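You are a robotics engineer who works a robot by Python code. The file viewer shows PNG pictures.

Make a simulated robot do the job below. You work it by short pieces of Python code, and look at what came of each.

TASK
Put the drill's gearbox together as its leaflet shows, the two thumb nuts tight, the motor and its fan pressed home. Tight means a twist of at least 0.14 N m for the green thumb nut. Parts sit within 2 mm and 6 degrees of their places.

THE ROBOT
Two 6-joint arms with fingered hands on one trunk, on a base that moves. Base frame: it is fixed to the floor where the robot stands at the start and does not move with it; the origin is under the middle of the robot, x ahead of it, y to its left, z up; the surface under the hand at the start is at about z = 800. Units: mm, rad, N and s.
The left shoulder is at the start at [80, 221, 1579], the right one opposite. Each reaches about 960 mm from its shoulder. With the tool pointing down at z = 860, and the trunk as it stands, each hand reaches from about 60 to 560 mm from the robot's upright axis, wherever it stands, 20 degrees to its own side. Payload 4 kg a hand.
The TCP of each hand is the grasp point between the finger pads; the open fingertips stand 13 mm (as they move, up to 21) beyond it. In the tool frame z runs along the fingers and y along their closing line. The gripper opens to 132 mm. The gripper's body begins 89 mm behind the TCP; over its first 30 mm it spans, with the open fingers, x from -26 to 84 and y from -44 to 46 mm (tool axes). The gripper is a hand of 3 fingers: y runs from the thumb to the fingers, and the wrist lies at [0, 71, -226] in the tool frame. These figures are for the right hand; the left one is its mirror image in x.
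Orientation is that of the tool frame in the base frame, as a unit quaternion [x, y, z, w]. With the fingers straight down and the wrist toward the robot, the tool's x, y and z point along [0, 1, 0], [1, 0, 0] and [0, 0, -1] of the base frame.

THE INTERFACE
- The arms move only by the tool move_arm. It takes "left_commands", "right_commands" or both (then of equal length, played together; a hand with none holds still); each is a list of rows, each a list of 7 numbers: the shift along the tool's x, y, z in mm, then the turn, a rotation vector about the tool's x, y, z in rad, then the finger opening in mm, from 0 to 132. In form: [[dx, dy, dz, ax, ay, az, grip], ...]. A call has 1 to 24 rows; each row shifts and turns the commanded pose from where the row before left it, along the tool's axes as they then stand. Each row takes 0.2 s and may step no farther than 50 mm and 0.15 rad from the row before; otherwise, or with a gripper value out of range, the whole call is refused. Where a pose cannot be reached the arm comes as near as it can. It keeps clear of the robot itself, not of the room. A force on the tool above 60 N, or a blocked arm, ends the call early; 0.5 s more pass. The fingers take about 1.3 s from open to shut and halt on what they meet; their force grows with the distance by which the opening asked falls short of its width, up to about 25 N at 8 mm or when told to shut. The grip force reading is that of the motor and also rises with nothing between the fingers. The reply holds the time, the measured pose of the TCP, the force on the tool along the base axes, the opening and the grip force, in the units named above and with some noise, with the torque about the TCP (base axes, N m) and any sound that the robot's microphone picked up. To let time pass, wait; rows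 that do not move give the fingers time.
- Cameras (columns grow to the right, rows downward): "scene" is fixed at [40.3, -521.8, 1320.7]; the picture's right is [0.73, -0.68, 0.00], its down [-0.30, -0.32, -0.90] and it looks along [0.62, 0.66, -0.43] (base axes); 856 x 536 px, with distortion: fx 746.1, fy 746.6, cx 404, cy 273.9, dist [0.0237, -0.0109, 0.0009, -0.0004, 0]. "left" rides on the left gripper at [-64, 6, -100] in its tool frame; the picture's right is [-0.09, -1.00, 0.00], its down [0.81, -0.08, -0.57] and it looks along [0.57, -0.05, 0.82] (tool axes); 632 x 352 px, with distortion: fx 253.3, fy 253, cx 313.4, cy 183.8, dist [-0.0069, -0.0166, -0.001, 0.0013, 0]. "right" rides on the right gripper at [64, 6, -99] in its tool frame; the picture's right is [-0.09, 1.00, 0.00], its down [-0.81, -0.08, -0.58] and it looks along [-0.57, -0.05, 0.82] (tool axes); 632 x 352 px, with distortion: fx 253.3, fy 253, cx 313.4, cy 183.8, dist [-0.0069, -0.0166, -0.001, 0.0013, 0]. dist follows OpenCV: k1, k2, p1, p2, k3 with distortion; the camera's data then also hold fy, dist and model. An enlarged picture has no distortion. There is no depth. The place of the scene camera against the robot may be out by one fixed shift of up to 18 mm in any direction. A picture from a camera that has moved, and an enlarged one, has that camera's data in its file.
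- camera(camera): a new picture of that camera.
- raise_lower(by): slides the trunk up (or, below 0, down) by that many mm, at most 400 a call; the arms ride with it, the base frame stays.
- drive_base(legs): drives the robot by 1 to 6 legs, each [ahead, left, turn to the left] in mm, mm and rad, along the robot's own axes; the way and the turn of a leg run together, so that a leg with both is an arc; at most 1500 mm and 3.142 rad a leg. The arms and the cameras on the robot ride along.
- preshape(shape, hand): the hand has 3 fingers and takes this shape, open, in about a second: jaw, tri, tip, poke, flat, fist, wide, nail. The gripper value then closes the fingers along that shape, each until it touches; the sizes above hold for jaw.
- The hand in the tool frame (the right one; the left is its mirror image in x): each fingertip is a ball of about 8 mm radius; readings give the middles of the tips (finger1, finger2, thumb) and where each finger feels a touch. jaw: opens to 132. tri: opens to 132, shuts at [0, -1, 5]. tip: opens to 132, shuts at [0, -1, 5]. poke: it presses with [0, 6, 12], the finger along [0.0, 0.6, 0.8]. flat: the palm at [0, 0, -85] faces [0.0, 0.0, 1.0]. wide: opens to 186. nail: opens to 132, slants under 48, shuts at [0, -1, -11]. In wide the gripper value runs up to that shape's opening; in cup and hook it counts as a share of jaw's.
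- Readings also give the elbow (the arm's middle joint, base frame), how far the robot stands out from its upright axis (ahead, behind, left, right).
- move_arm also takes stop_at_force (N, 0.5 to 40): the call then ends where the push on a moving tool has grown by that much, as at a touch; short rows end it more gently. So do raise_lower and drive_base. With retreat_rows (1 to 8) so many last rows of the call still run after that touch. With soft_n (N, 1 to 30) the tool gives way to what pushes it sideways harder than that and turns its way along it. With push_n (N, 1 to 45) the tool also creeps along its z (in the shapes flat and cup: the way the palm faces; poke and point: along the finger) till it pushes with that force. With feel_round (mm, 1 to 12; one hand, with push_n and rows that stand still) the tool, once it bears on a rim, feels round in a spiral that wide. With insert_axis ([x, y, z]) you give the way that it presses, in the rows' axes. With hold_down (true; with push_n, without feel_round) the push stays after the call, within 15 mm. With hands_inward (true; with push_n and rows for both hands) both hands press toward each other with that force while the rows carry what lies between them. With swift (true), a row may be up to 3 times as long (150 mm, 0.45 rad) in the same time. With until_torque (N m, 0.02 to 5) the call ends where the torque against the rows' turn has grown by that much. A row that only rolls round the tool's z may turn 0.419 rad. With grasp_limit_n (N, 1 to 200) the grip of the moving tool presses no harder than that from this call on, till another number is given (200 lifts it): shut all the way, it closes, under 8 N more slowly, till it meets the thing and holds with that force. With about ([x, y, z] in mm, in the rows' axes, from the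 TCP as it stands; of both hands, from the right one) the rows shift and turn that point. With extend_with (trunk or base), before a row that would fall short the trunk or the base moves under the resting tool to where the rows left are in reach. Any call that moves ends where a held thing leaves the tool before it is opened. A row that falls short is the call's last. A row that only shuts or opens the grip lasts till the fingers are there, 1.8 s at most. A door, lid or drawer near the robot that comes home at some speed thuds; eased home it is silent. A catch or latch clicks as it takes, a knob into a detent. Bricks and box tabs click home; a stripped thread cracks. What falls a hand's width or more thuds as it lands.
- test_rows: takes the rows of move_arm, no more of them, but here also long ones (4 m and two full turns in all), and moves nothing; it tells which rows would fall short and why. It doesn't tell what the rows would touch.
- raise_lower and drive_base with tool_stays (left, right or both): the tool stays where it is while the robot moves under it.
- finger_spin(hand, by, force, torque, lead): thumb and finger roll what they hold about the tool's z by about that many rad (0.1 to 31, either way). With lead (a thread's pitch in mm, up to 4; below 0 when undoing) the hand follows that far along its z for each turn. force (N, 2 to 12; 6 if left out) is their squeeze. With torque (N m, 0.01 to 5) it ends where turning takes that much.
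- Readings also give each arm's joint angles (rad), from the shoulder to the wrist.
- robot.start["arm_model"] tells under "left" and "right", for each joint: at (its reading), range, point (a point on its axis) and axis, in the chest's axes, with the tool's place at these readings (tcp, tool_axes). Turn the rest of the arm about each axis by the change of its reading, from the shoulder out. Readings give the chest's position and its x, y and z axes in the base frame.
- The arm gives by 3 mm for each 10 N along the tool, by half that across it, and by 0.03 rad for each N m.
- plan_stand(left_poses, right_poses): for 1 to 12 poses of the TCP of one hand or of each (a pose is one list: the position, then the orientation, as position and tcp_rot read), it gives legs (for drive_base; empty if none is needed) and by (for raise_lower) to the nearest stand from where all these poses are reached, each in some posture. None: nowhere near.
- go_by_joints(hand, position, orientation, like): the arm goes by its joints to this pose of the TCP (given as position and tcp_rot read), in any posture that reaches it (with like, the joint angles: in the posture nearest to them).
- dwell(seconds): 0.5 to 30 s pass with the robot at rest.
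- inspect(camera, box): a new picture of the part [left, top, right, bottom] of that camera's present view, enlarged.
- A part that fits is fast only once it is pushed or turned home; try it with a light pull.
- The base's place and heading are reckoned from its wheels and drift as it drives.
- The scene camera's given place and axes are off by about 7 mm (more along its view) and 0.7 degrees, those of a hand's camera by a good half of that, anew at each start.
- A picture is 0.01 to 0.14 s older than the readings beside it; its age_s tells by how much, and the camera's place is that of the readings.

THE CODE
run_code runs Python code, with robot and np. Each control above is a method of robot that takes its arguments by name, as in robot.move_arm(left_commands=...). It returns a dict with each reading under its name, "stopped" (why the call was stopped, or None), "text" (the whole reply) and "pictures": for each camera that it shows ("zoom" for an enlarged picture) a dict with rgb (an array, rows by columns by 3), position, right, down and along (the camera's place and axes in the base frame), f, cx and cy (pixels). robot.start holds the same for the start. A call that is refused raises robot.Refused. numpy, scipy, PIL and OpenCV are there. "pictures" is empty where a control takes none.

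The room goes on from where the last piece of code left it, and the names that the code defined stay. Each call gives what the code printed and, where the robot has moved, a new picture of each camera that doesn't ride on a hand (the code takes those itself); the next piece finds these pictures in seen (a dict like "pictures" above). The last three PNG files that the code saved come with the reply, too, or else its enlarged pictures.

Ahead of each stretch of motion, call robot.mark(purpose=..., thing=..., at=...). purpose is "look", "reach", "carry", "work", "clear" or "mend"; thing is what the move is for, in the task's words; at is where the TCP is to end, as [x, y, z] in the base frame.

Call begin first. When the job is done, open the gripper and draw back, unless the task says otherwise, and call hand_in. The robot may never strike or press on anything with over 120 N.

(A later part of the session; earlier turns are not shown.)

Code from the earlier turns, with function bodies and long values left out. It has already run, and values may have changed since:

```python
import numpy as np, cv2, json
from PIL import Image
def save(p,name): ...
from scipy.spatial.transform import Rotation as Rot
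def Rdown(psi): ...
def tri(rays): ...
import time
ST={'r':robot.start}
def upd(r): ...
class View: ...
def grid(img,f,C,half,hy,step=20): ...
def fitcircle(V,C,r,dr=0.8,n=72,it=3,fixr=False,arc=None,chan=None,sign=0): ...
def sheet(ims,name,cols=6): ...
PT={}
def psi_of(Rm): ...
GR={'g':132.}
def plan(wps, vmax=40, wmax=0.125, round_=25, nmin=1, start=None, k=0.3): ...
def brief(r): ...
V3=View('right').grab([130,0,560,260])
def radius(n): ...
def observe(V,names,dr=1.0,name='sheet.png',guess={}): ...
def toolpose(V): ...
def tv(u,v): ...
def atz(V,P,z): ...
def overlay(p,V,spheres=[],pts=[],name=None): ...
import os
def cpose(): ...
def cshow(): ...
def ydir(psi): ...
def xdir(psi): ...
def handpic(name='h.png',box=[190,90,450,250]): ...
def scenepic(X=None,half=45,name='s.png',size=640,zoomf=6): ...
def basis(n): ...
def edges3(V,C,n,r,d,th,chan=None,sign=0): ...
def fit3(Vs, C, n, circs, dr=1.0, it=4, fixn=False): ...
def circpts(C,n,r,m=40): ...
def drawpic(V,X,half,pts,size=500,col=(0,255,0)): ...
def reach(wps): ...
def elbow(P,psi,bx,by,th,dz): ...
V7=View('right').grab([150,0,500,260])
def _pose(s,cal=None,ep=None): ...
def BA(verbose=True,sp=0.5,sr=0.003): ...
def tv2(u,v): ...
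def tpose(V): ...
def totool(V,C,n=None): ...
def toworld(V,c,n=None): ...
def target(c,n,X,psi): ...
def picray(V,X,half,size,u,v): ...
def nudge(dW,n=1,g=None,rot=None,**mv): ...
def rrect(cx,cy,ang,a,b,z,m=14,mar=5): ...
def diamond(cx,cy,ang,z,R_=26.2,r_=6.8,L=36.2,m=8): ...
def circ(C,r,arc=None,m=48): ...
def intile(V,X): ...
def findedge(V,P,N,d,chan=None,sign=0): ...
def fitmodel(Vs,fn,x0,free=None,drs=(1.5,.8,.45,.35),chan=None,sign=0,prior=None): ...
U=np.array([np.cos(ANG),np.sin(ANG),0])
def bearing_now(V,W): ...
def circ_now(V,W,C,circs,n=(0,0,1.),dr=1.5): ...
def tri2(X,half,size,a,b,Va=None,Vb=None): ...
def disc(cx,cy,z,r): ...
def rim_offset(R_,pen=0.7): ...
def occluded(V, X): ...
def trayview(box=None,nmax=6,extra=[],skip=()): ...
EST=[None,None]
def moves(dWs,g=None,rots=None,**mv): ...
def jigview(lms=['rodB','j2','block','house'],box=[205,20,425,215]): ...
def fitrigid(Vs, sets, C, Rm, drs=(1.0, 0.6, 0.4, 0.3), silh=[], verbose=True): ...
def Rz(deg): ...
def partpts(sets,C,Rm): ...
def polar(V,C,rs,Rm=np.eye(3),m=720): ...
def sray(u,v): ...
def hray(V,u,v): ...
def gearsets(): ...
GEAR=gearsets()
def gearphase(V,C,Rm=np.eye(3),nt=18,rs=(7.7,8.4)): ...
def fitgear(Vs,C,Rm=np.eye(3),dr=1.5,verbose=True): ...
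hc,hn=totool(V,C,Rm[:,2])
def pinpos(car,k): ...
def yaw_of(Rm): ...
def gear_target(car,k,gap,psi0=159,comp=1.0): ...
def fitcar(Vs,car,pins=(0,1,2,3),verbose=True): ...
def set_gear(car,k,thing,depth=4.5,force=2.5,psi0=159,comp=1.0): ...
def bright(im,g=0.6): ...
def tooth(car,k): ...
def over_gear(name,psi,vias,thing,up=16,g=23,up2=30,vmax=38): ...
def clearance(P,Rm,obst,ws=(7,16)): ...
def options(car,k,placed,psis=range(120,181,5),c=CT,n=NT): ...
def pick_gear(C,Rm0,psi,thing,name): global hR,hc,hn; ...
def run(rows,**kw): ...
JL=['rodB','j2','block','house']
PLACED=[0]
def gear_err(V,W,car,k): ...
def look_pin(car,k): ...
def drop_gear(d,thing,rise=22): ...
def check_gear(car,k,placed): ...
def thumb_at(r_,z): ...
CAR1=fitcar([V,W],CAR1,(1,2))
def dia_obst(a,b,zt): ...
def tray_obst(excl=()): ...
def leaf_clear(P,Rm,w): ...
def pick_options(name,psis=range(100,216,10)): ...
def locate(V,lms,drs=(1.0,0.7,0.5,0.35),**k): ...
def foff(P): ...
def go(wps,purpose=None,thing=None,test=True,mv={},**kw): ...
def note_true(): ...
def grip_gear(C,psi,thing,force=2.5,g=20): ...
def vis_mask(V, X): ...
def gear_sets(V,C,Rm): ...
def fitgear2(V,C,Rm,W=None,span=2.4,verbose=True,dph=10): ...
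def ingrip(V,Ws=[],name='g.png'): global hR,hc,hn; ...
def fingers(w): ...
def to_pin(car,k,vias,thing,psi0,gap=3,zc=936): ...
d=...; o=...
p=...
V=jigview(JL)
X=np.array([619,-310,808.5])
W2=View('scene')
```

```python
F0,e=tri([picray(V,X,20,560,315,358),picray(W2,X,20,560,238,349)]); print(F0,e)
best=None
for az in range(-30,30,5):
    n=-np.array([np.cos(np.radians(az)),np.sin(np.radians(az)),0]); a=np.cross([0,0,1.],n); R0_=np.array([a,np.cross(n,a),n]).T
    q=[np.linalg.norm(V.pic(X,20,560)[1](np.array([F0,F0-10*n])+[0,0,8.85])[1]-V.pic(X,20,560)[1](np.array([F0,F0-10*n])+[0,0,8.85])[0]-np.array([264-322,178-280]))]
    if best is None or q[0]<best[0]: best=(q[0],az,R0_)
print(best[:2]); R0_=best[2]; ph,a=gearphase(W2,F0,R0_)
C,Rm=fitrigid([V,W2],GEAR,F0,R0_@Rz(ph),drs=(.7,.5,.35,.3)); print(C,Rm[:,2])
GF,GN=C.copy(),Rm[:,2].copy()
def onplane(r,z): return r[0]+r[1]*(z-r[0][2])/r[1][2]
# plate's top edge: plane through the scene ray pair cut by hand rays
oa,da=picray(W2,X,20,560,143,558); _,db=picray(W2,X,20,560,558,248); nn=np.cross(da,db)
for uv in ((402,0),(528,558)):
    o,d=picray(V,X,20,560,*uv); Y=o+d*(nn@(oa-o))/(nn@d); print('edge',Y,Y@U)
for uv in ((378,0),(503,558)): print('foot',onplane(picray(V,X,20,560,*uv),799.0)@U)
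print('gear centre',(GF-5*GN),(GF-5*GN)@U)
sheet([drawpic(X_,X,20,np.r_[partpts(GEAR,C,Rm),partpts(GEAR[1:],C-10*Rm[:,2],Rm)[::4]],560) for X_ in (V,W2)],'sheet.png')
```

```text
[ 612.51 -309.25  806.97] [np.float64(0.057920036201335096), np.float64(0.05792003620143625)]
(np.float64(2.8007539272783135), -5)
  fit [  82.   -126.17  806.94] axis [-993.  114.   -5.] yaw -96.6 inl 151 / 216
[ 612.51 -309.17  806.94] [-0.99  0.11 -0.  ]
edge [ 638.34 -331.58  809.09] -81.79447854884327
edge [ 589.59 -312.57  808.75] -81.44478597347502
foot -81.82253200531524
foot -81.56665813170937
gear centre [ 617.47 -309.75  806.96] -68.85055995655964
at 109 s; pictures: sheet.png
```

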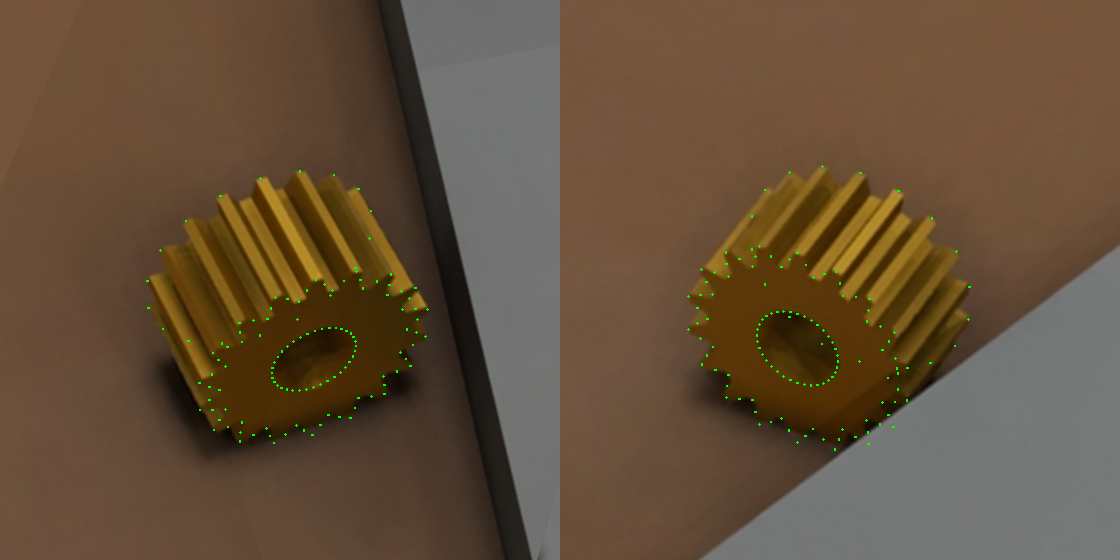

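```python
Rg=Rdown(148); F1=np.array([12,28,5.2]); S0=np.r_[(GF+GN*10.5)[:2],813.3]; Pg=S0-Rg@F1; print(Pg)
GR['g']=0
r=go([((531,-198,935),140,25),((Pg[0]-10,Pg[1]+10,915),Rg,40),(Pg+[0,0,40],Rg,40),(Pg+[0,0,14],Rg,40)],'mend','brass gear',vmax=32,round_=22)
V=View('right').grab([280,80,420,190]); W2=View('scene'); W2.grab3(X,30)
C,Rm=fitrigid([W2],GEAR,GF,Rm,drs=(.7,.5,.35,.3)); print(atz(W2,C,806.95)-GF)
Pt,Rt=EST; tip=np.array(ST['r']['right_fingertips'][0]); print('finger1',Pt+Rt@F1-S0)
pts=np.r_[partpts(GEAR,GF,Rm),circ(Pt+Rt@F1,7.5)[0]]
sheet([drawpic(X_,X+[0,0,8],28,pts,560) for X_ in (V,W2)],'sheet.png')
```

```text
[ 632.18 -312.64  818.5 ]
t 113.9 P [ 633.7 -312.8  832.7] psi 147.7 tilt [0. 0.] F [-0.7, 0.6, -0.1] T [-0.02, 0.0, -0.01] w 40.2 gf 0.1 stop: None
  tips [[12.1, 27.8, 5.3], [-12.1, 27.9, 5.4], [-0.2, -29.3, 4.0]]
  cam-pose [ 633.88 -314.06  833.03] psi 147.79 tilt [-1.7 -0.4]
  fit [  83.45 -125.67  805.56] axis [-993.  117.    1.] yaw -96.7 inl 58 / 108
[-0.11 -0.07  0.01]
finger1 [ 0.58 -0.18 14.11]
at 114 s; pictures: scene, sheet.png
```

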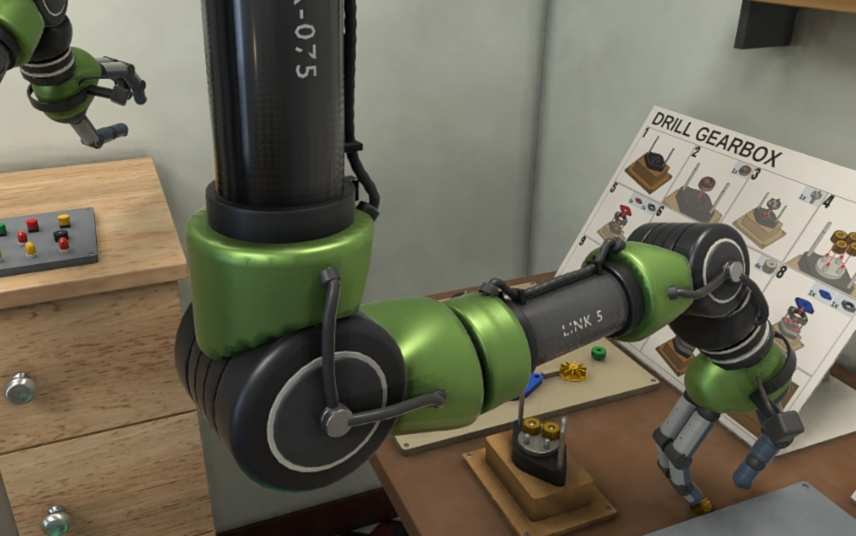

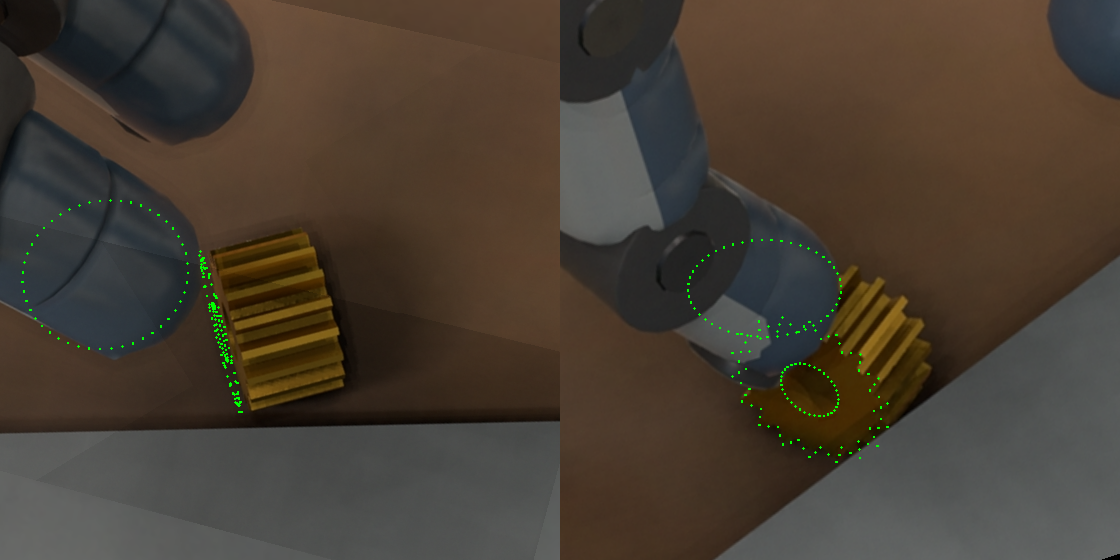

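```python
fw=-np.r_[GN[:2],0]; fw/=np.linalg.norm(fw); zz=np.array([0,0,1.])
ds=[-4*zz,-5*zz,-3.5*zz,-1.6*zz+1.5*fw,2.5*fw]+[2.2*fw+1.1*zz]*6+[1.5*fw+3*zz,7*zz,12*zz]
robot.mark(purpose='mend',thing='brass gear',at=[float(x) for x in EST[0]+sum(ds)])
r=moves(ds)
V=View('right').grab([260,60,400,190]); W2=View('scene'); X=np.array([630,-311,809.]); W2.grab3(X,30)
sheet([drawpic(X_,X,28,[],560) for X_ in (V,W2)],'sheet.png')
```

```text
t 117.2 P [ 652.7 -314.4  846.3] psi 147.7 tilt [0. 0.] F [0.9, -1.1, 0.3] T [0.04, 0.01, -0.02] w 40.2 gf 0.1 stop: None
  tips [[12.1, 27.8, 5.3], [-12.1, 27.9, 5.4], [-0.2, -29.3, 4.0]]
  cam-pose [ 653.58 -315.58  845.76] psi 147.76 tilt [-1.7 -1.1]
at 117 s; pictures: scene, sheet.png
```

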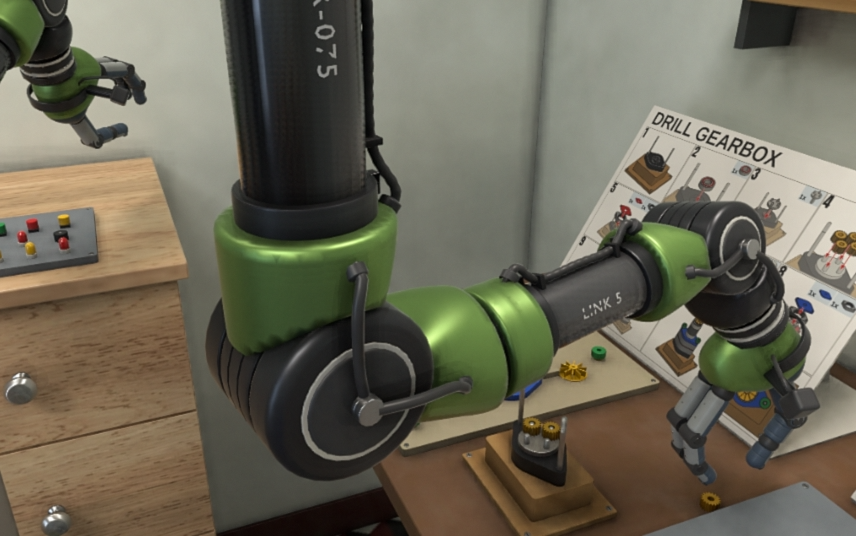

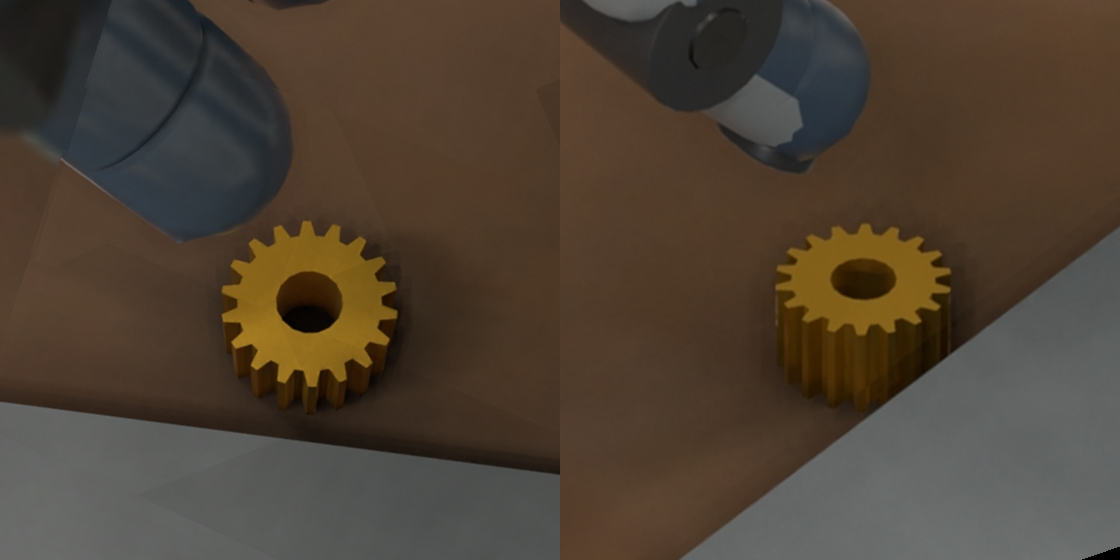

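```python
c,r_,e=fitcircle(W2,(631.5,-313,809.0),3.22,2.0); print(c,r_,e); PT['b2']=c
NT=np.array([0,-0.06,-1.]); NT/=np.linalg.norm(NT); CT=np.array([0.0,1.5,-5.4])
Pg,Rg=target(CT,NT,c,135)
r=go([(Pg+[0,0,52],Rg,60)],'mend','brass gear',vmax=14)
r=upd(robot.preshape(shape='nail',hand='right')); GR['g']=132
r=go([(Pg+[0,0,40],Rg,45),(Pg+[0,0,16],Rg,17)],'mend','brass gear',vmax=7,nmin=8,round_=5)
V=View('right').grab([260,100,380,200]); W2=View('scene'); W2.grab3(c+[0,0,10],30)
sheet([drawpic(X_,c+[0,0,8],28,[],560) for X_ in (V,W2)],'sheet.png')
```

```text
[ 630.93 -313.17  809.  ] 3.2512635034712116 0.025940796079488054
t 118.2 P [ 634.3 -313.6  855.9] psi 135.2 tilt [-41. -37.] F [0.4, 0.4, -0.2] T [0.01, 0.0, 0.02] w 59.4 gf 0.1 stop: None
  tips [[11.1, 36.6, 5.6], [-11.6, 38.1, 4.6], [0.0, -39.1, 3.6]]
  cam-pose [ 633.93 -314.1   856.24] psi 135.15 tilt [-41.9 -38.9]
t 121.2 P [ 631.5 -316.   820.7] psi 135.3 tilt [-40. -38.] F [-0.2, 0.4, 0.5] T [-0.01, -0.01, 0.03] w 21.5 gf 2.7 stop: None
  tips [[11.8, 16.8, -10.9], [-11.6, 18.1, -11.1], [-0.2, -20.5, -11.9]]
  cam-pose [ 633.15 -316.34  820.93] psi 135.21 tilt [-42.9 -39.5]
at 121 s; pictures: scene, sheet.png
```

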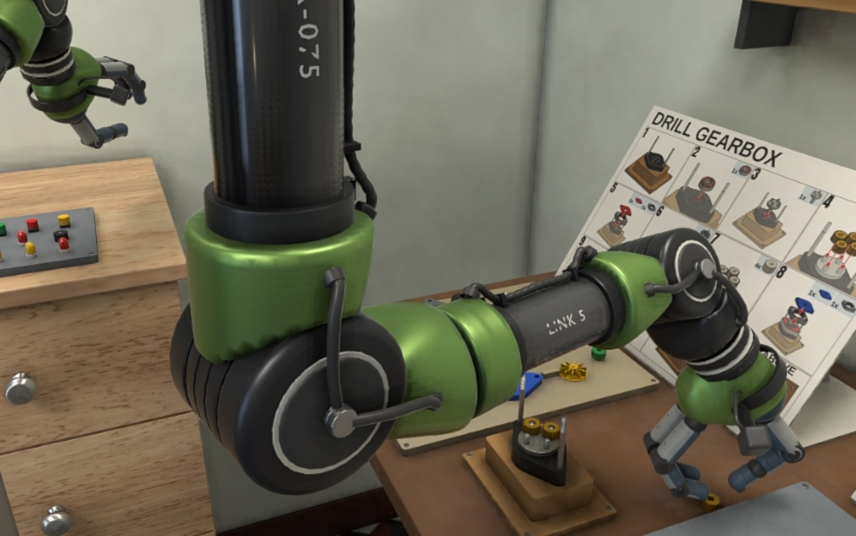

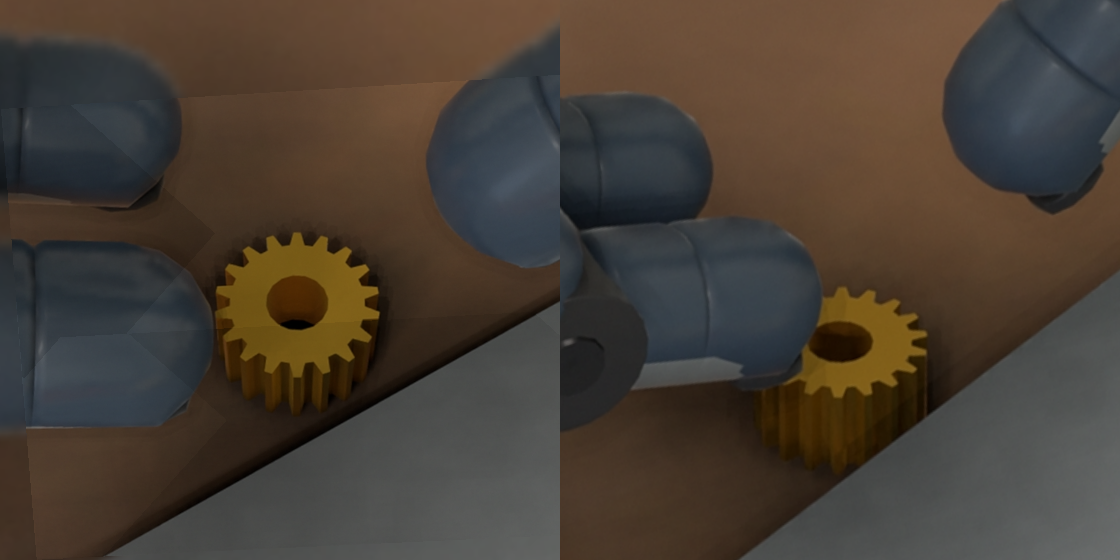

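```python
def rel_gear(V,c,ph=None):
    # locate the hand on a gear standing at c
    C=fitcircle(V,c,3.22,2.4)[0]; ph=gearphase(V,C)[0] if ph is None else ph
    C,Rm=fitgear2(V,C,Rz(ph),span=0.6,verbose=False,dph=4)
    ct=totool(V,C); Pt,Rt=tpose(V); EST[:]=c-Rt@ct,Rt; print('  gear in tool',ct,'tilt',np.round(Rm[:2,2]*1000),'true',EST[0]); return yaw_of(Rm)
def fingers(w):
    a=w/2+8
    return [((sx*12,a,-10.8),(sx*12,a+22,-19.5),7.8) for sx in (1,-1)]+[((sx*12,a+22,-19.5),(sx*12,53.5+.18*a,-48),8.8) for sx in (1,-1)]+[((sx*12,53.5+.18*a,-48),(sx*12,30,-85),9.8) for sx in (1,-1)]+[((0,-a,-12.6),(0,-a-19,-28),8),((0,-a-19,-28),(0,-45-.52*a,-48),10),((0,-45-.52*a,-48),(0,-25,-85),11),((-4,-a+.5,-2.5),(4,-a+.5,-2.5),1.2)]+[((sx*12-3.5,a+dy,-2.7),(sx*12+3.5,a+dy,-2.7),1.2) for sx in (1,-1) for dy in (-3.5,3)]
ph=rel_gear(V,c)
Pg,Rg=target(CT,NT,c,135)
r=go([(Pg+[0,0,6],Rg,16),(Pg,Rg,16)],'mend','brass gear',vmax=5,round_=2,mv=dict(grasp_limit_n=5))
V=View('right').grab([260,125,380,215]); W2=View('scene'); W2.grab3(c,25); ph=rel_gear(V,c,ph)
sheet([drawpic(X_,c,24,[],560) for X_ in (V,W2)],'sheet.png')
```

```text
gear in tool [-2.23  2.46 11.56] tilt [-6. -2.] true [ 630.64 -315.98  820.69]
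t 122.6 P [ 633.4 -311.8  802. ] psi 134.8 tilt [-42. -45.] F [-0.5, 0.0, 0.2] T [0.02, 0.0, 0.02] w 16.5 gf 0.0 stop: None
  tips [[11.8, 16.9, -11.2], [-11.9, 16.0, -10.9], [0.2, -17.6, -12.2]]
  cam-pose [ 634.64 -312.9   802.59] psi 134.86 tilt [-43.6 -46.1]
  gear in tool [ 1.68  1.03 -6.85] tilt [-5. -1.] true [ 633.16 -313.01  802.23]
at 123 s; pictures: scene, sheet.png
```

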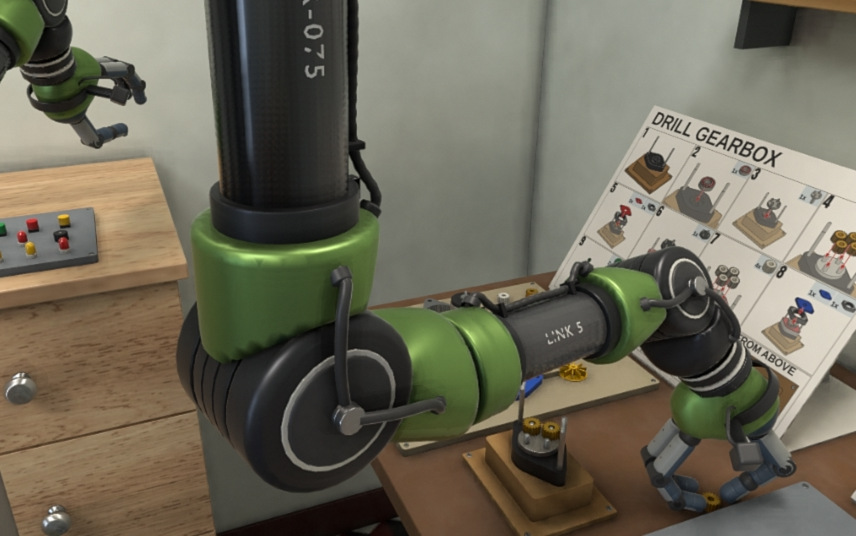

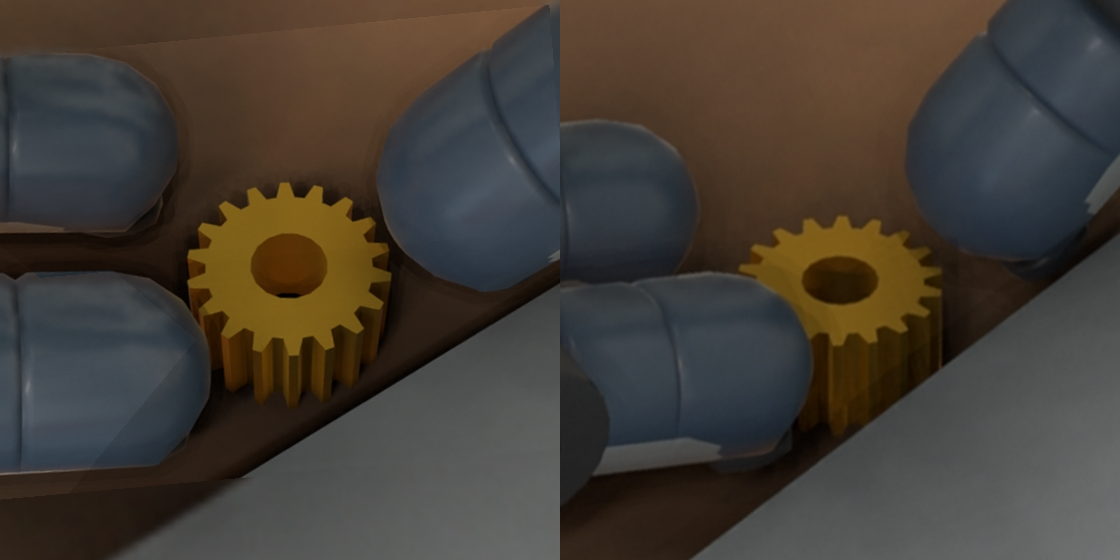

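```python
def centre_on(c,ph,tol=0.55,gain=0.8,it=2):
    for i in range(it):
        Pt,Rt=EST; d=c-(Pt+Rt@CT); dt=Rt.T@d
        if abs(dt[0])<tol and abs(dt[2])<tol and abs(dt[1])<1.5: break
        moves([d*gain*0.5]*2)
        V=View('right').grab([275,135,365,205]); ph=rel_gear(V,c,ph)
    return ph
robot.mark(purpose='mend',thing='brass gear',at=[float(x) for x in Pg])
ph=centre_on(c,ph)
```

```text
t 123.4 P [ 634.1 -313.9  803.8] psi 134.9 tilt [-42. -45.] F [0.6, 0.0, 0.5] T [0.0, 0.0, 0.01] w 16.6 gf 0.0 stop: None
  tips [[11.8, 16.9, -11.2], [-11.9, 16.0, -10.9], [0.2, -17.6, -12.2]]
  cam-pose [ 634.8  -315.34  804.7 ] psi 134.81 tilt [-43.6 -46.3]
  gear in tool [ 0.42  2.03 -4.76] tilt [-2. -3.] true [ 632.87 -314.52  804.38]
t 124.0 P [ 634.1 -313.9  803.7] psi 134.8 tilt [-42. -45.] F [-1.1, 0.2, 0.1] T [0.02, 0.02, 0.03] w 16.6 gf 0.0 stop: None
  tips [[11.8, 16.9, -11.2], [-11.9, 16.0, -10.9], [0.2, -17.6, -12.2]]
  cam-pose [ 633.81 -314.3   803.29] psi 134.75 tilt [-39.7 -47.1]
  gear in tool [ 0.01  1.38 -5.3 ] tilt [-3. -7.] true [ 632.15 -314.35  803.8 ]
at 124 s; pictures: scene, 923_zoom.png, 927_zoom.png, 928_zoom.png
```

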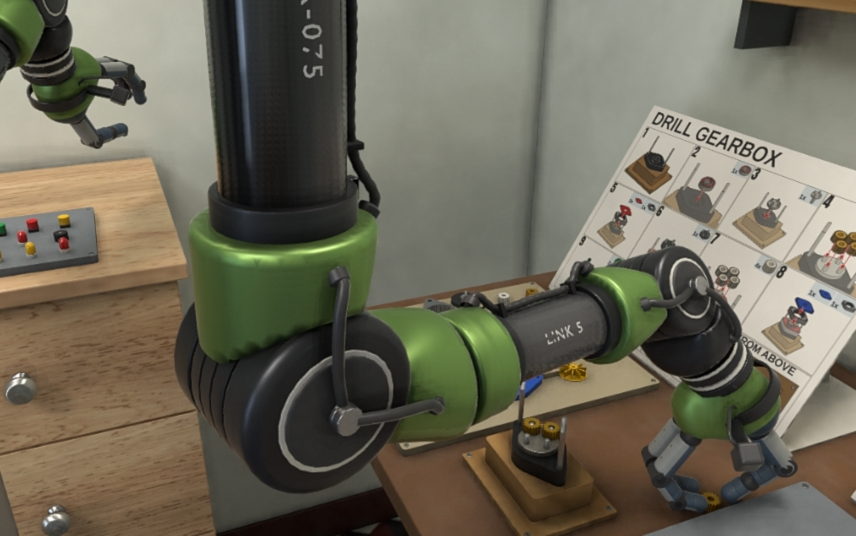

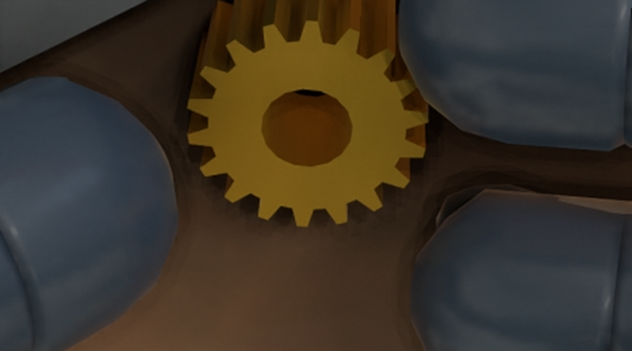

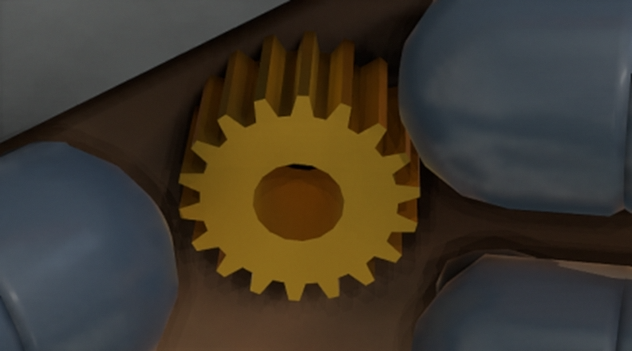

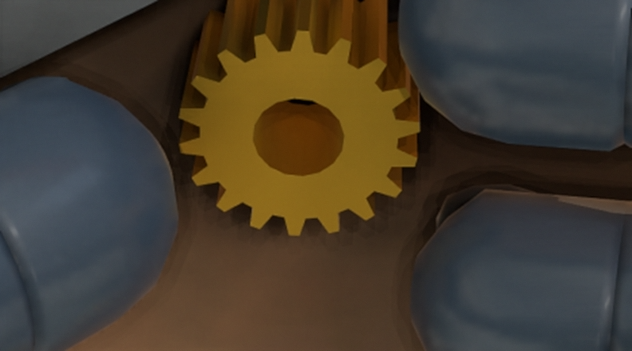

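```python
r=run([[0,0,0,0,0,0,0]],grasp_limit_n=5)
V=View('right').grab([275,135,365,205]); W2=View('scene'); W2.grab3(c,25)
sheet([bright(drawpic(X_,c,22,[],560),0.75) for X_ in (V,W2)],'sheet.png')
```

```text
t 125.3 P [ 633.8 -313.7  804.1] psi 134.9 tilt [-42. -45.] F [-0.1, -0.7, 3.5] T [-0.01, 0.02, -0.01] w 2.2 gf 4.9 stop: None
  tips [[11.4, 7.7, -11.3], [-12.5, 8.5, -10.9], [-0.1, -9.5, -12.9]]
  > right_mean force: [0.07, 0.07, 1.23]
  > right_touch: [[6.4, 1.8, -3.1], [-7.7, 3.4, -3.2], [1.0, -7.0, -5.1]]
  cam-pose [ 633.56 -314.13  803.81] psi 134.76 tilt [-40.1 -47.7]
at 125 s; pictures: scene, sheet.png
```

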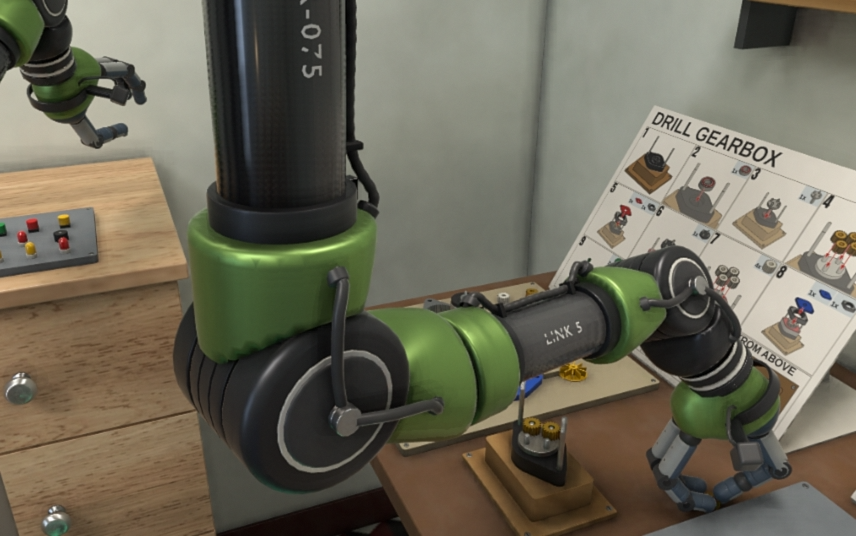

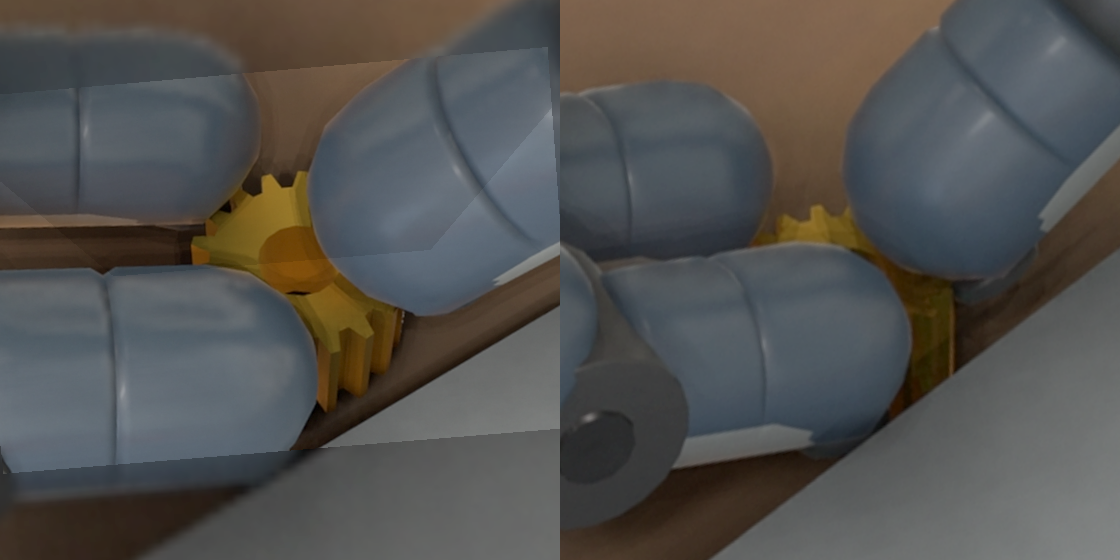

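```python
robot.mark(purpose='mend',thing='brass gear',at=[float(x) for x in EST[0]+[0,0,14]])
r=moves([(0,0,1.5),(0,0,2.5),(0,0,4),(0,0,6)])
V=View('right').grab([275,135,365,205]); W2=View('scene'); W2.grab3(c+[0,0,12],25)
sheet([bright(drawpic(X_,c+[0,0,12],22,[],560),0.75) for X_ in (V,W2)],'sheet.png')
```

```text
t 126.7 P [ 633.  -313.8  817.6] psi 134.8 tilt [-42. -45.] F [0.8, 0.5, 0.8] T [0.01, -0.02, -0.01] w 1.6 gf 3.4 stop: None
  tips [[11.4, 7.7, -11.3], [-11.5, 7.9, -9.5], [0.0, -12.1, -12.3]]
  > right_touch: [[7.6, 1.6, -3.4], [-7.5, 2.8, -3.2], [0.5, -7.6, -2.2]]
  cam-pose [ 632.64 -314.29  817.8 ] psi 134.80 tilt [-42.9 -47.7]
at 127 s; pictures: scene, sheet.png
```

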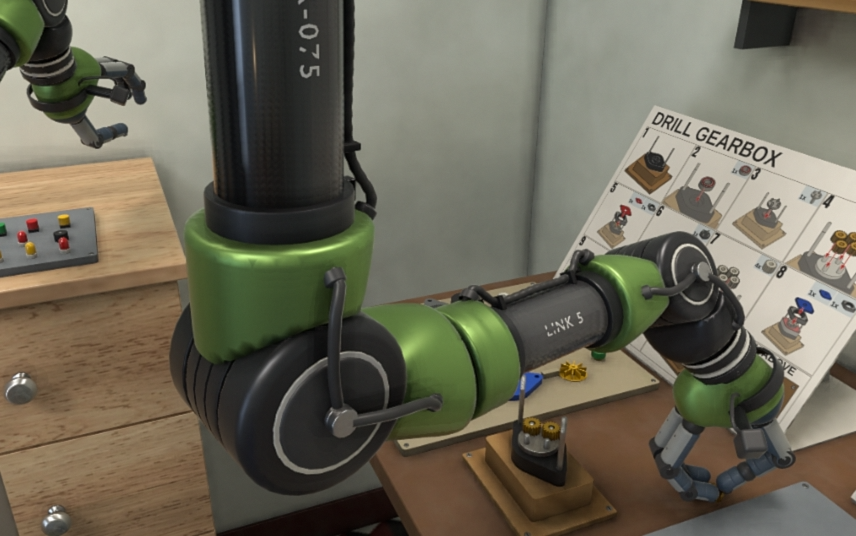

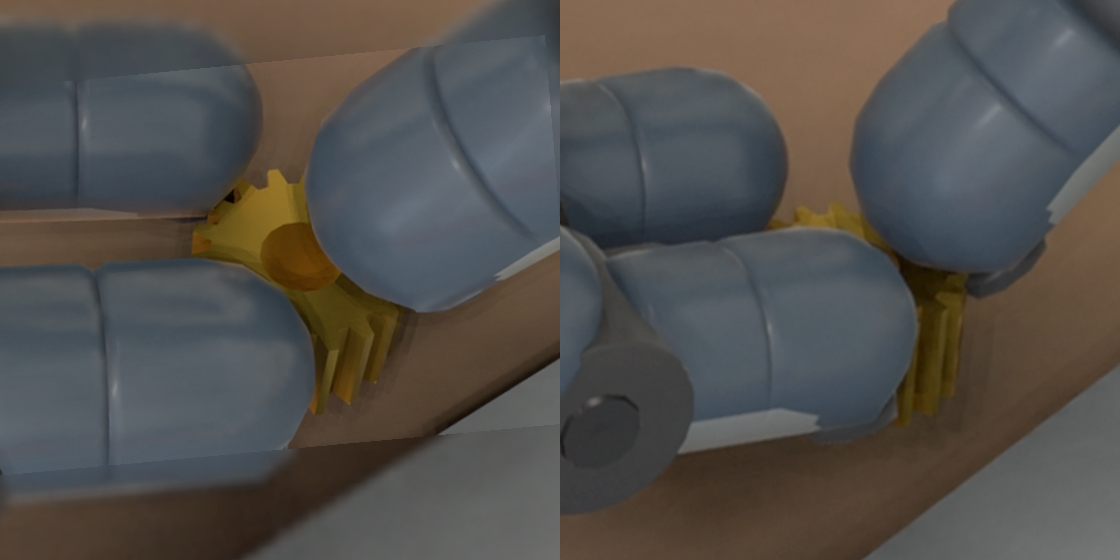

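```python
def vis_mask(V,X):
    Pt,Rt=tpose(V) if V.cam=='right' else EST; o=V.pose()[0]; D=X-o; L=np.linalg.norm(D,axis=1); D=D/L[:,None]; ok=np.ones(len(X),bool)
    nail=ST['r']['right_shape']=='nail'
    for t in np.array(ST['r']['right_fingertips']):
        for s_ in (0,.3,.6,1):
            v=((0,22,-8.7) if t[1]>0 else (0,-19,-15)) if nail else ((0,17.4,-14.4) if t[1]>0 else (0,-13,-21))
            c=Pt+Rt@(t+s_*np.array(v)); al=(c-o)@D.T
            ok&=~((np.linalg.norm(np.cross(c-o,D),axis=1)<7.4)&(al<L+2))
    return ok
hc=np.array([0,1,-4.6]); hR=EST[1].T@Rot.from_rotvec(0.1*xdir(135)*-1).as_matrix()@Rz(ph)
print(hR[:,2]); 
if hR[1,2]>-0.06: hR=EST[1].T@Rot.from_rotvec(0.1*xdir(135)).as_matrix()@Rz(ph)
ingrip(V,name='g1.png')
r=upd(robot.dwell(seconds=5)); brief(r)
V=View('right').grab([275,135,365,205]); ingrip(V,name='g2.png')
sheet([Image.open('g1.png'),Image.open('g2.png')],'sheet.png'); os.remove('g1.png'); os.remove('g2.png')
```

```text
[-0.   -0.16 -0.99]
  fit [ 102.47 -130.83  822.44] axis [ 78. -58. 995.] yaw -8.6 inl 52 / 78
  in hand [-0.57 -0.22 -4.63] [ -18. -160. -987.]
t 131.7 P [ 632.9 -313.7  817.7] psi 134.9 tilt [-42. -45.] F [0.6, 0.0, 0.5] T [-0.02, 0.01, -0.06] w 0.8 gf 4.6 stop: None
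  tips [[11.7, 8.6, -10.1], [-11.5, 7.9, -9.5], [0.0, -10.6, -12.2]]
  > right_mean force: [-0.2, 0.13, -0.16]
  > right_touch: [[6.5, 3.0, -3.0], [-6.9, 2.5, -3.0], [-1.1, -7.6, -1.8]]
  fit [ 101.69 -130.56  821.95] axis [ 27. -67. 997.] yaw -10.9 inl 48 / 77
  in hand [-0.28  0.36 -4.09] [  25. -131. -991.]
at 132 s; pictures: scene, sheet.png
```

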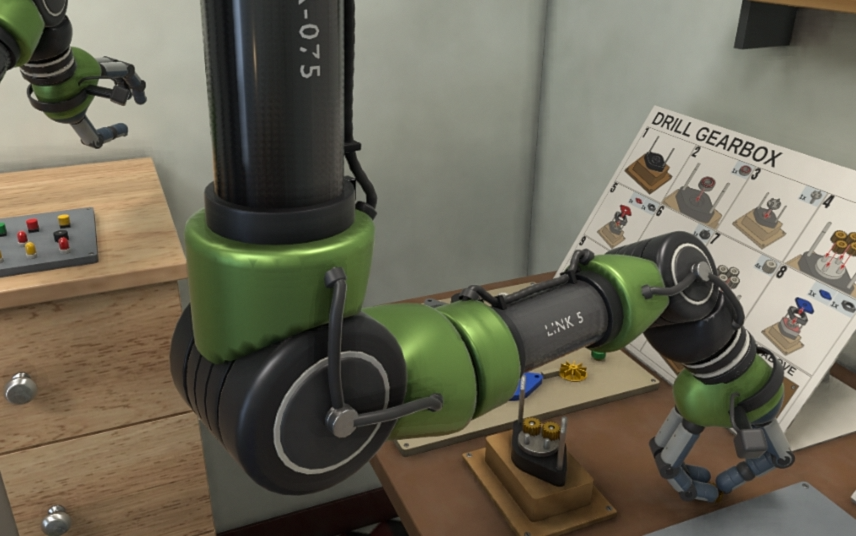

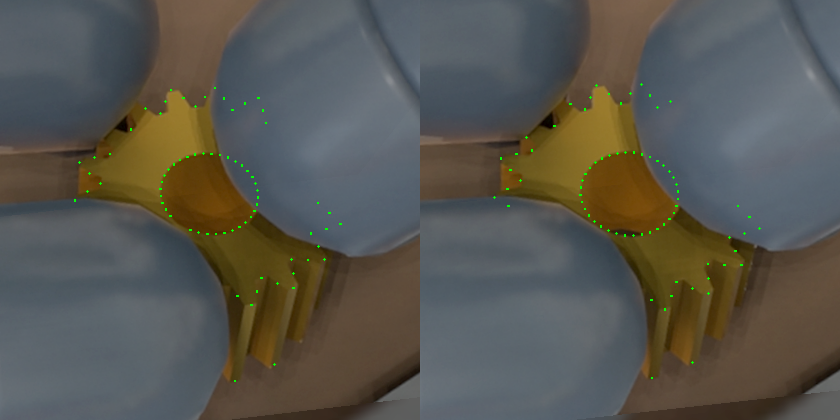

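```python
Vold=V
r=upd(robot.dwell(seconds=4)); brief(r)
V=View('right').grab([275,135,365,205]); ingrip(V,name=None)
a=np.linspace(-0.13,0.13,450); 
n0=Vold.norm(toworld(Vold,hc+[0,0,2])); A,B=np.meshgrid(a+n0[0],a+n0[1]); 
Ia=Vold.samplen(np.stack([A,B],-1)); Ib=V.samplen(np.stack([A,B],-1))
sheet([bright(Image.fromarray(x.clip(0,255).astype(np.uint8)),0.7) for x in (Ia,Ib,np.abs(Ia-Ib)*4)],'sheet.png')
```

```text
t 135.7 P [ 632.9 -313.7  817.7] psi 134.9 tilt [-42. -45.] F [0.0, -0.7, -1.0] T [-0.01, 0.0, 0.01] w 1.3 gf 4.4 stop: None
  tips [[11.4, 8.6, -9.9], [-11.5, 7.9, -9.5], [-0.2, -10.0, -13.4]]
  > right_mean force: [-0.1, 0.01, -0.14]
  > right_touch: [[6.9, 2.9, -3.2], [-6.9, 2.9, -3.2], [-1.2, -6.7, -3.1]]
  fit [ 101.42 -130.29  821.98] axis [-22. -32. 999.] yaw -11.4 inl 52 / 77
  in hand [-0.29  0.73 -4.14] [  34.  -71. -997.]
at 136 s; pictures: scene, sheet.png
```

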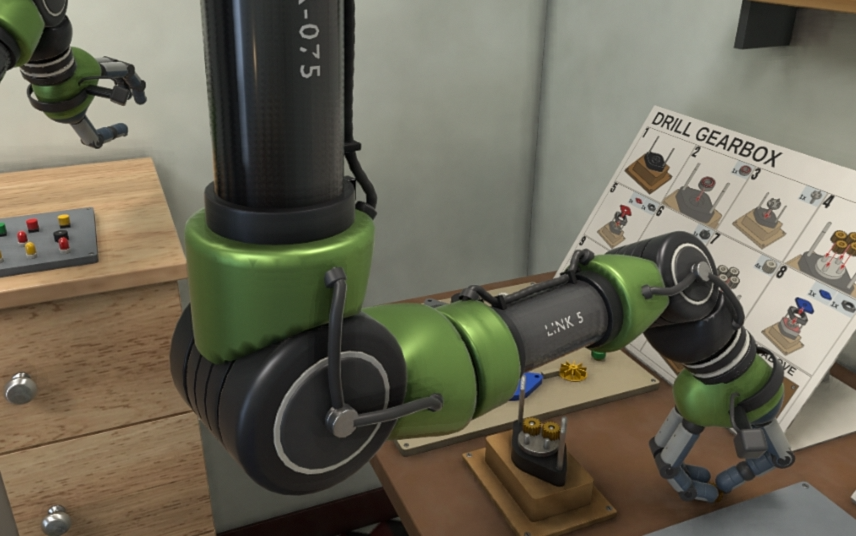

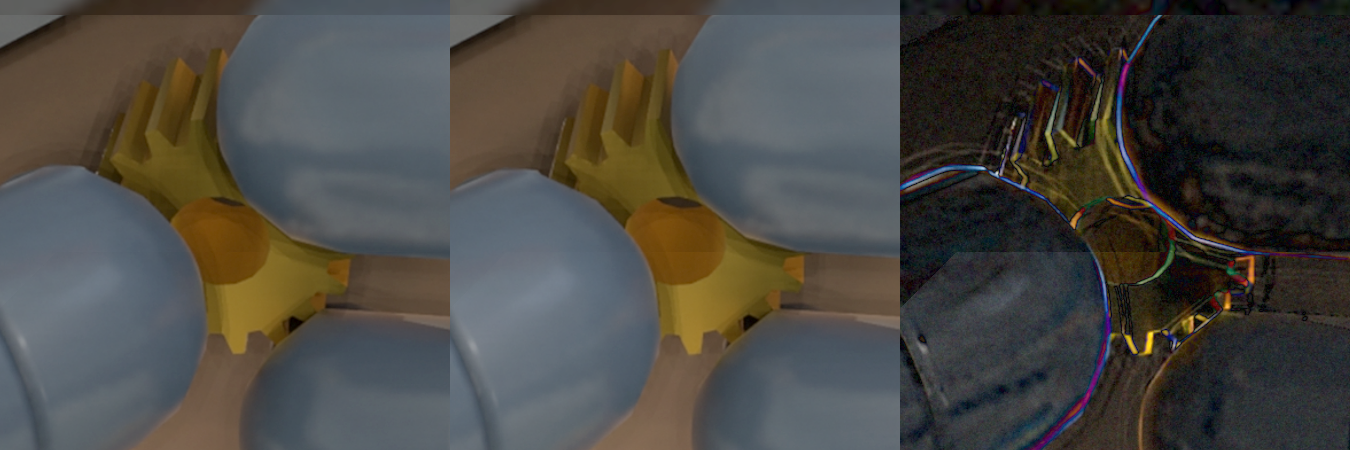

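```python
print(options(CAR1,1,PLACED,range(140,181,10),hc,hn),options(CAR1,2,PLACED,range(130,171,10),hc,hn))
def to_pin(car,k,vias,thing,psi0,gap=3.5,zc=924,vmax=30):
    Pg,Rg=gear_target(car,k,gap,psi0); print('psi',psi_of(Rg),options(car,k,PLACED,[round(psi_of(Rg))],hc,hn))
    r=go(vias+[((Pg[0],Pg[1],max(zc,Pg[2]+20)),Rg,0),(Pg,Rg,0)],'carry',thing,vmax=vmax,round_=22,k=0.3)
    V=jigview(JL); W=scenepic(car[0]+[0,0,14],30); e=gear_err(V,None,car,k); return V,W,e
P0=EST[0].copy()
V,W,e=to_pin(CAR1,1,[(P0+[-5,10,70],EST[1],0),((570,-215,926),150,0)],'brass gear',159)
```

```text
[(140, 6.75, 17.3), (150, 6.75, 22.3), (160, 6.75, 24.2), (170, 6.75, 21.0), (180, 6.75, 16.0)] [(130, 5.5, 8.9), (140, 5.5, 10.7), (150, 5.5, 8.0), (160, 5.75, 5.1), (170, 5.75, 2.2)]
psi 151.5211078000911 [(152, 6.75, 23.0)]
t 138.7 P [ 516.6 -182.   878.6] psi 151.4 tilt [-59. -46.] F [0.3, -0.2, -0.6] T [0.0, 0.03, -0.05] w 1.3 gf 5.0 stop: None
  tips [[11.4, 8.6, -9.9], [-11.5, 7.9, -9.5], [-0.2, -10.0, -13.4]]
  > right_touch: [[7.0, 2.7, -1.8], [-7.0, 3.8, -2.7], [-0.8, -6.3, -2.9]]
  cam-pose [ 516.17 -182.08  879.  ] psi 151.40 tilt [-60.2 -45.8]
  locate dv [-0.62 -0.2  -1.34  0.06  0.87  0.67] inl [(32, 32), (21, 24), (37, 45), (32, 39)]
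  true [ 516.79 -181.11  878.97] psi 151.46
  fit [-14.44   3.01 882.66] axis [ -12.    1. 1000.] yaw 4.9 inl 53 / 73
  in hand [-0.52  0.91 -3.79] [  35.  -59. -998.]
  bottom vs pin [-0.81 -1.75  4.5 ] phase err -0.3
at 139 s; pictures: scene, s.png, g.png
```

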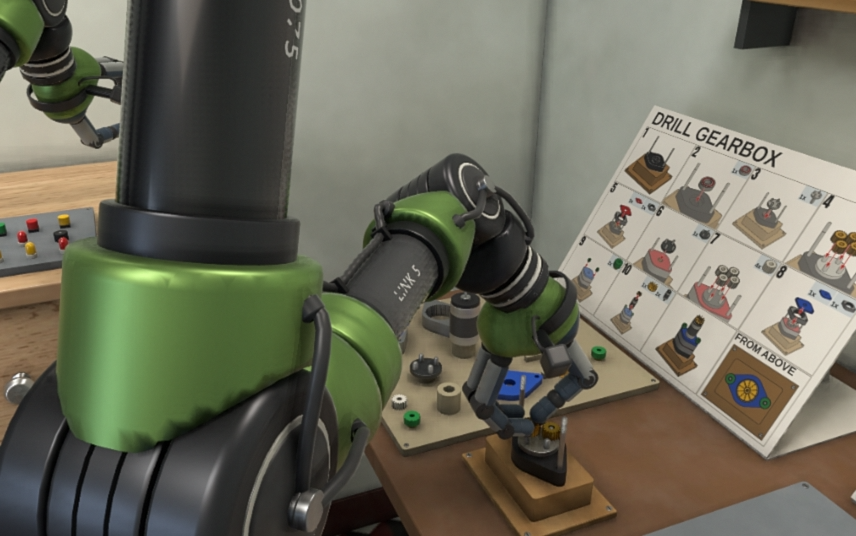

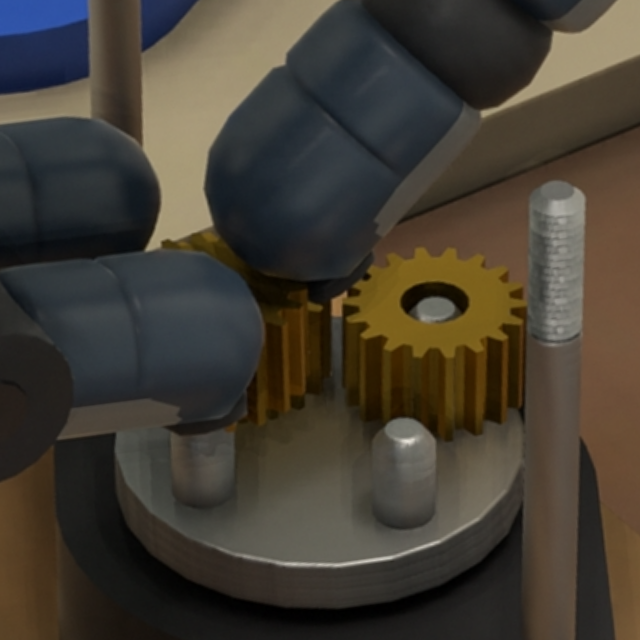

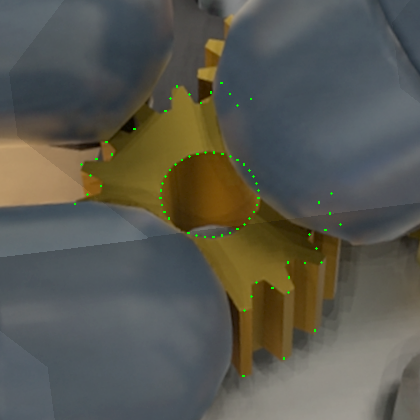

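```python
def drop_gear(e,thing,depth=4.2,rise=20,g=11):
    ds=[np.array([-e[0]*.45,-e[1]*.45,-(e[2]-1)/2])]*2+[np.zeros(3)]+[np.array([0,0,-(depth+1)/4])]*4
    robot.mark(purpose='carry',thing=thing,at=[float(x) for x in EST[0]+sum(ds)])
    r=moves(ds,stop_at_force=3)
    robot.mark(purpose='clear',thing=thing,at=[float(x) for x in EST[0]+[0,0,rise]])
    r=moves([(0,0,0),(0,0,2),(0,0,7),(0,0,rise-9)],g=g)
def check_gear(car,placed):
    V=jigview(JL); handpic(box=[240,70,400,190]); W=scenepic(car[0]+[0,0,8],30)
    for j in placed:
        for X_,nm in ((V,'hand'),(W,'scene')):
            c_,r_,e=fitcircle(X_,pinpos(car,j),3.22,1.2); print('  gear',j,nm,np.round(c_-pinpos(car,j),2)[:2],'r %.2f e %.2f'%(r_,e),end=';')
        print()
    return V,W
drop_gear(e,'brass gear'); PLACED.append(1); V,W=check_gear(CAR1,PLACED)
```

```text
t 140.6 P [ 516.6 -179.3  869.2] psi 151.3 tilt [-60. -45.] F [0.9, -0.1, -0.4] T [0.03, -0.01, 0.02] w 1.3 gf 5.3 stop: None
  tips [[11.4, 8.6, -9.9], [-11.5, 7.9, -9.5], [-0.2, -10.0, -13.4]]
  > right_touch: [[6.8, 4.3, -3.1], [-7.5, 3.0, -2.6], [-0.8, -7.6, -3.0]]
  cam-pose [ 516.24 -180.01  868.23] psi 151.42 tilt [-61.5 -45.7]
t 142.5 P [ 516.9 -180.1  888.7] psi 151.5 tilt [-59. -46.] F [-0.2, 0.0, -0.7] T [0.01, 0.0, 0.02] w 10.4 gf 0.0 stop: None
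  tips [[12.2, 13.9, -11.5], [-12.0, 14.4, -10.0], [0.3, -14.0, -12.2]]
  cam-pose [ 518.51 -180.57  887.47] psi 151.38 tilt [-60.  -47.1]
  locate dv [-0.51  0.35 -0.87  2.53  0.49 -0.74] inl [(32, 32), (20, 24), (44, 51), (38, 44)]
  true [ 516.36 -179.07  888.19] psi 151.43
  gear 0 hand [ 0.22 -0.22] r 3.21 e 0.06;  gear 0 scene [ 0.38 -0.18] r 3.24 e 0.02;
  gear 3 hand [0.08 0.06] r 3.28 e 0.02;  gear 3 scene [0.16 0.08] r 3.23 e 0.02;
  gear 1 hand [ 0.35 -0.07] r 3.27 e 0.02;  gear 1 scene [ 0.39 -0.03] r 3.23 e 0.03;
at 142 s; pictures: scene, h.png, s.png
```

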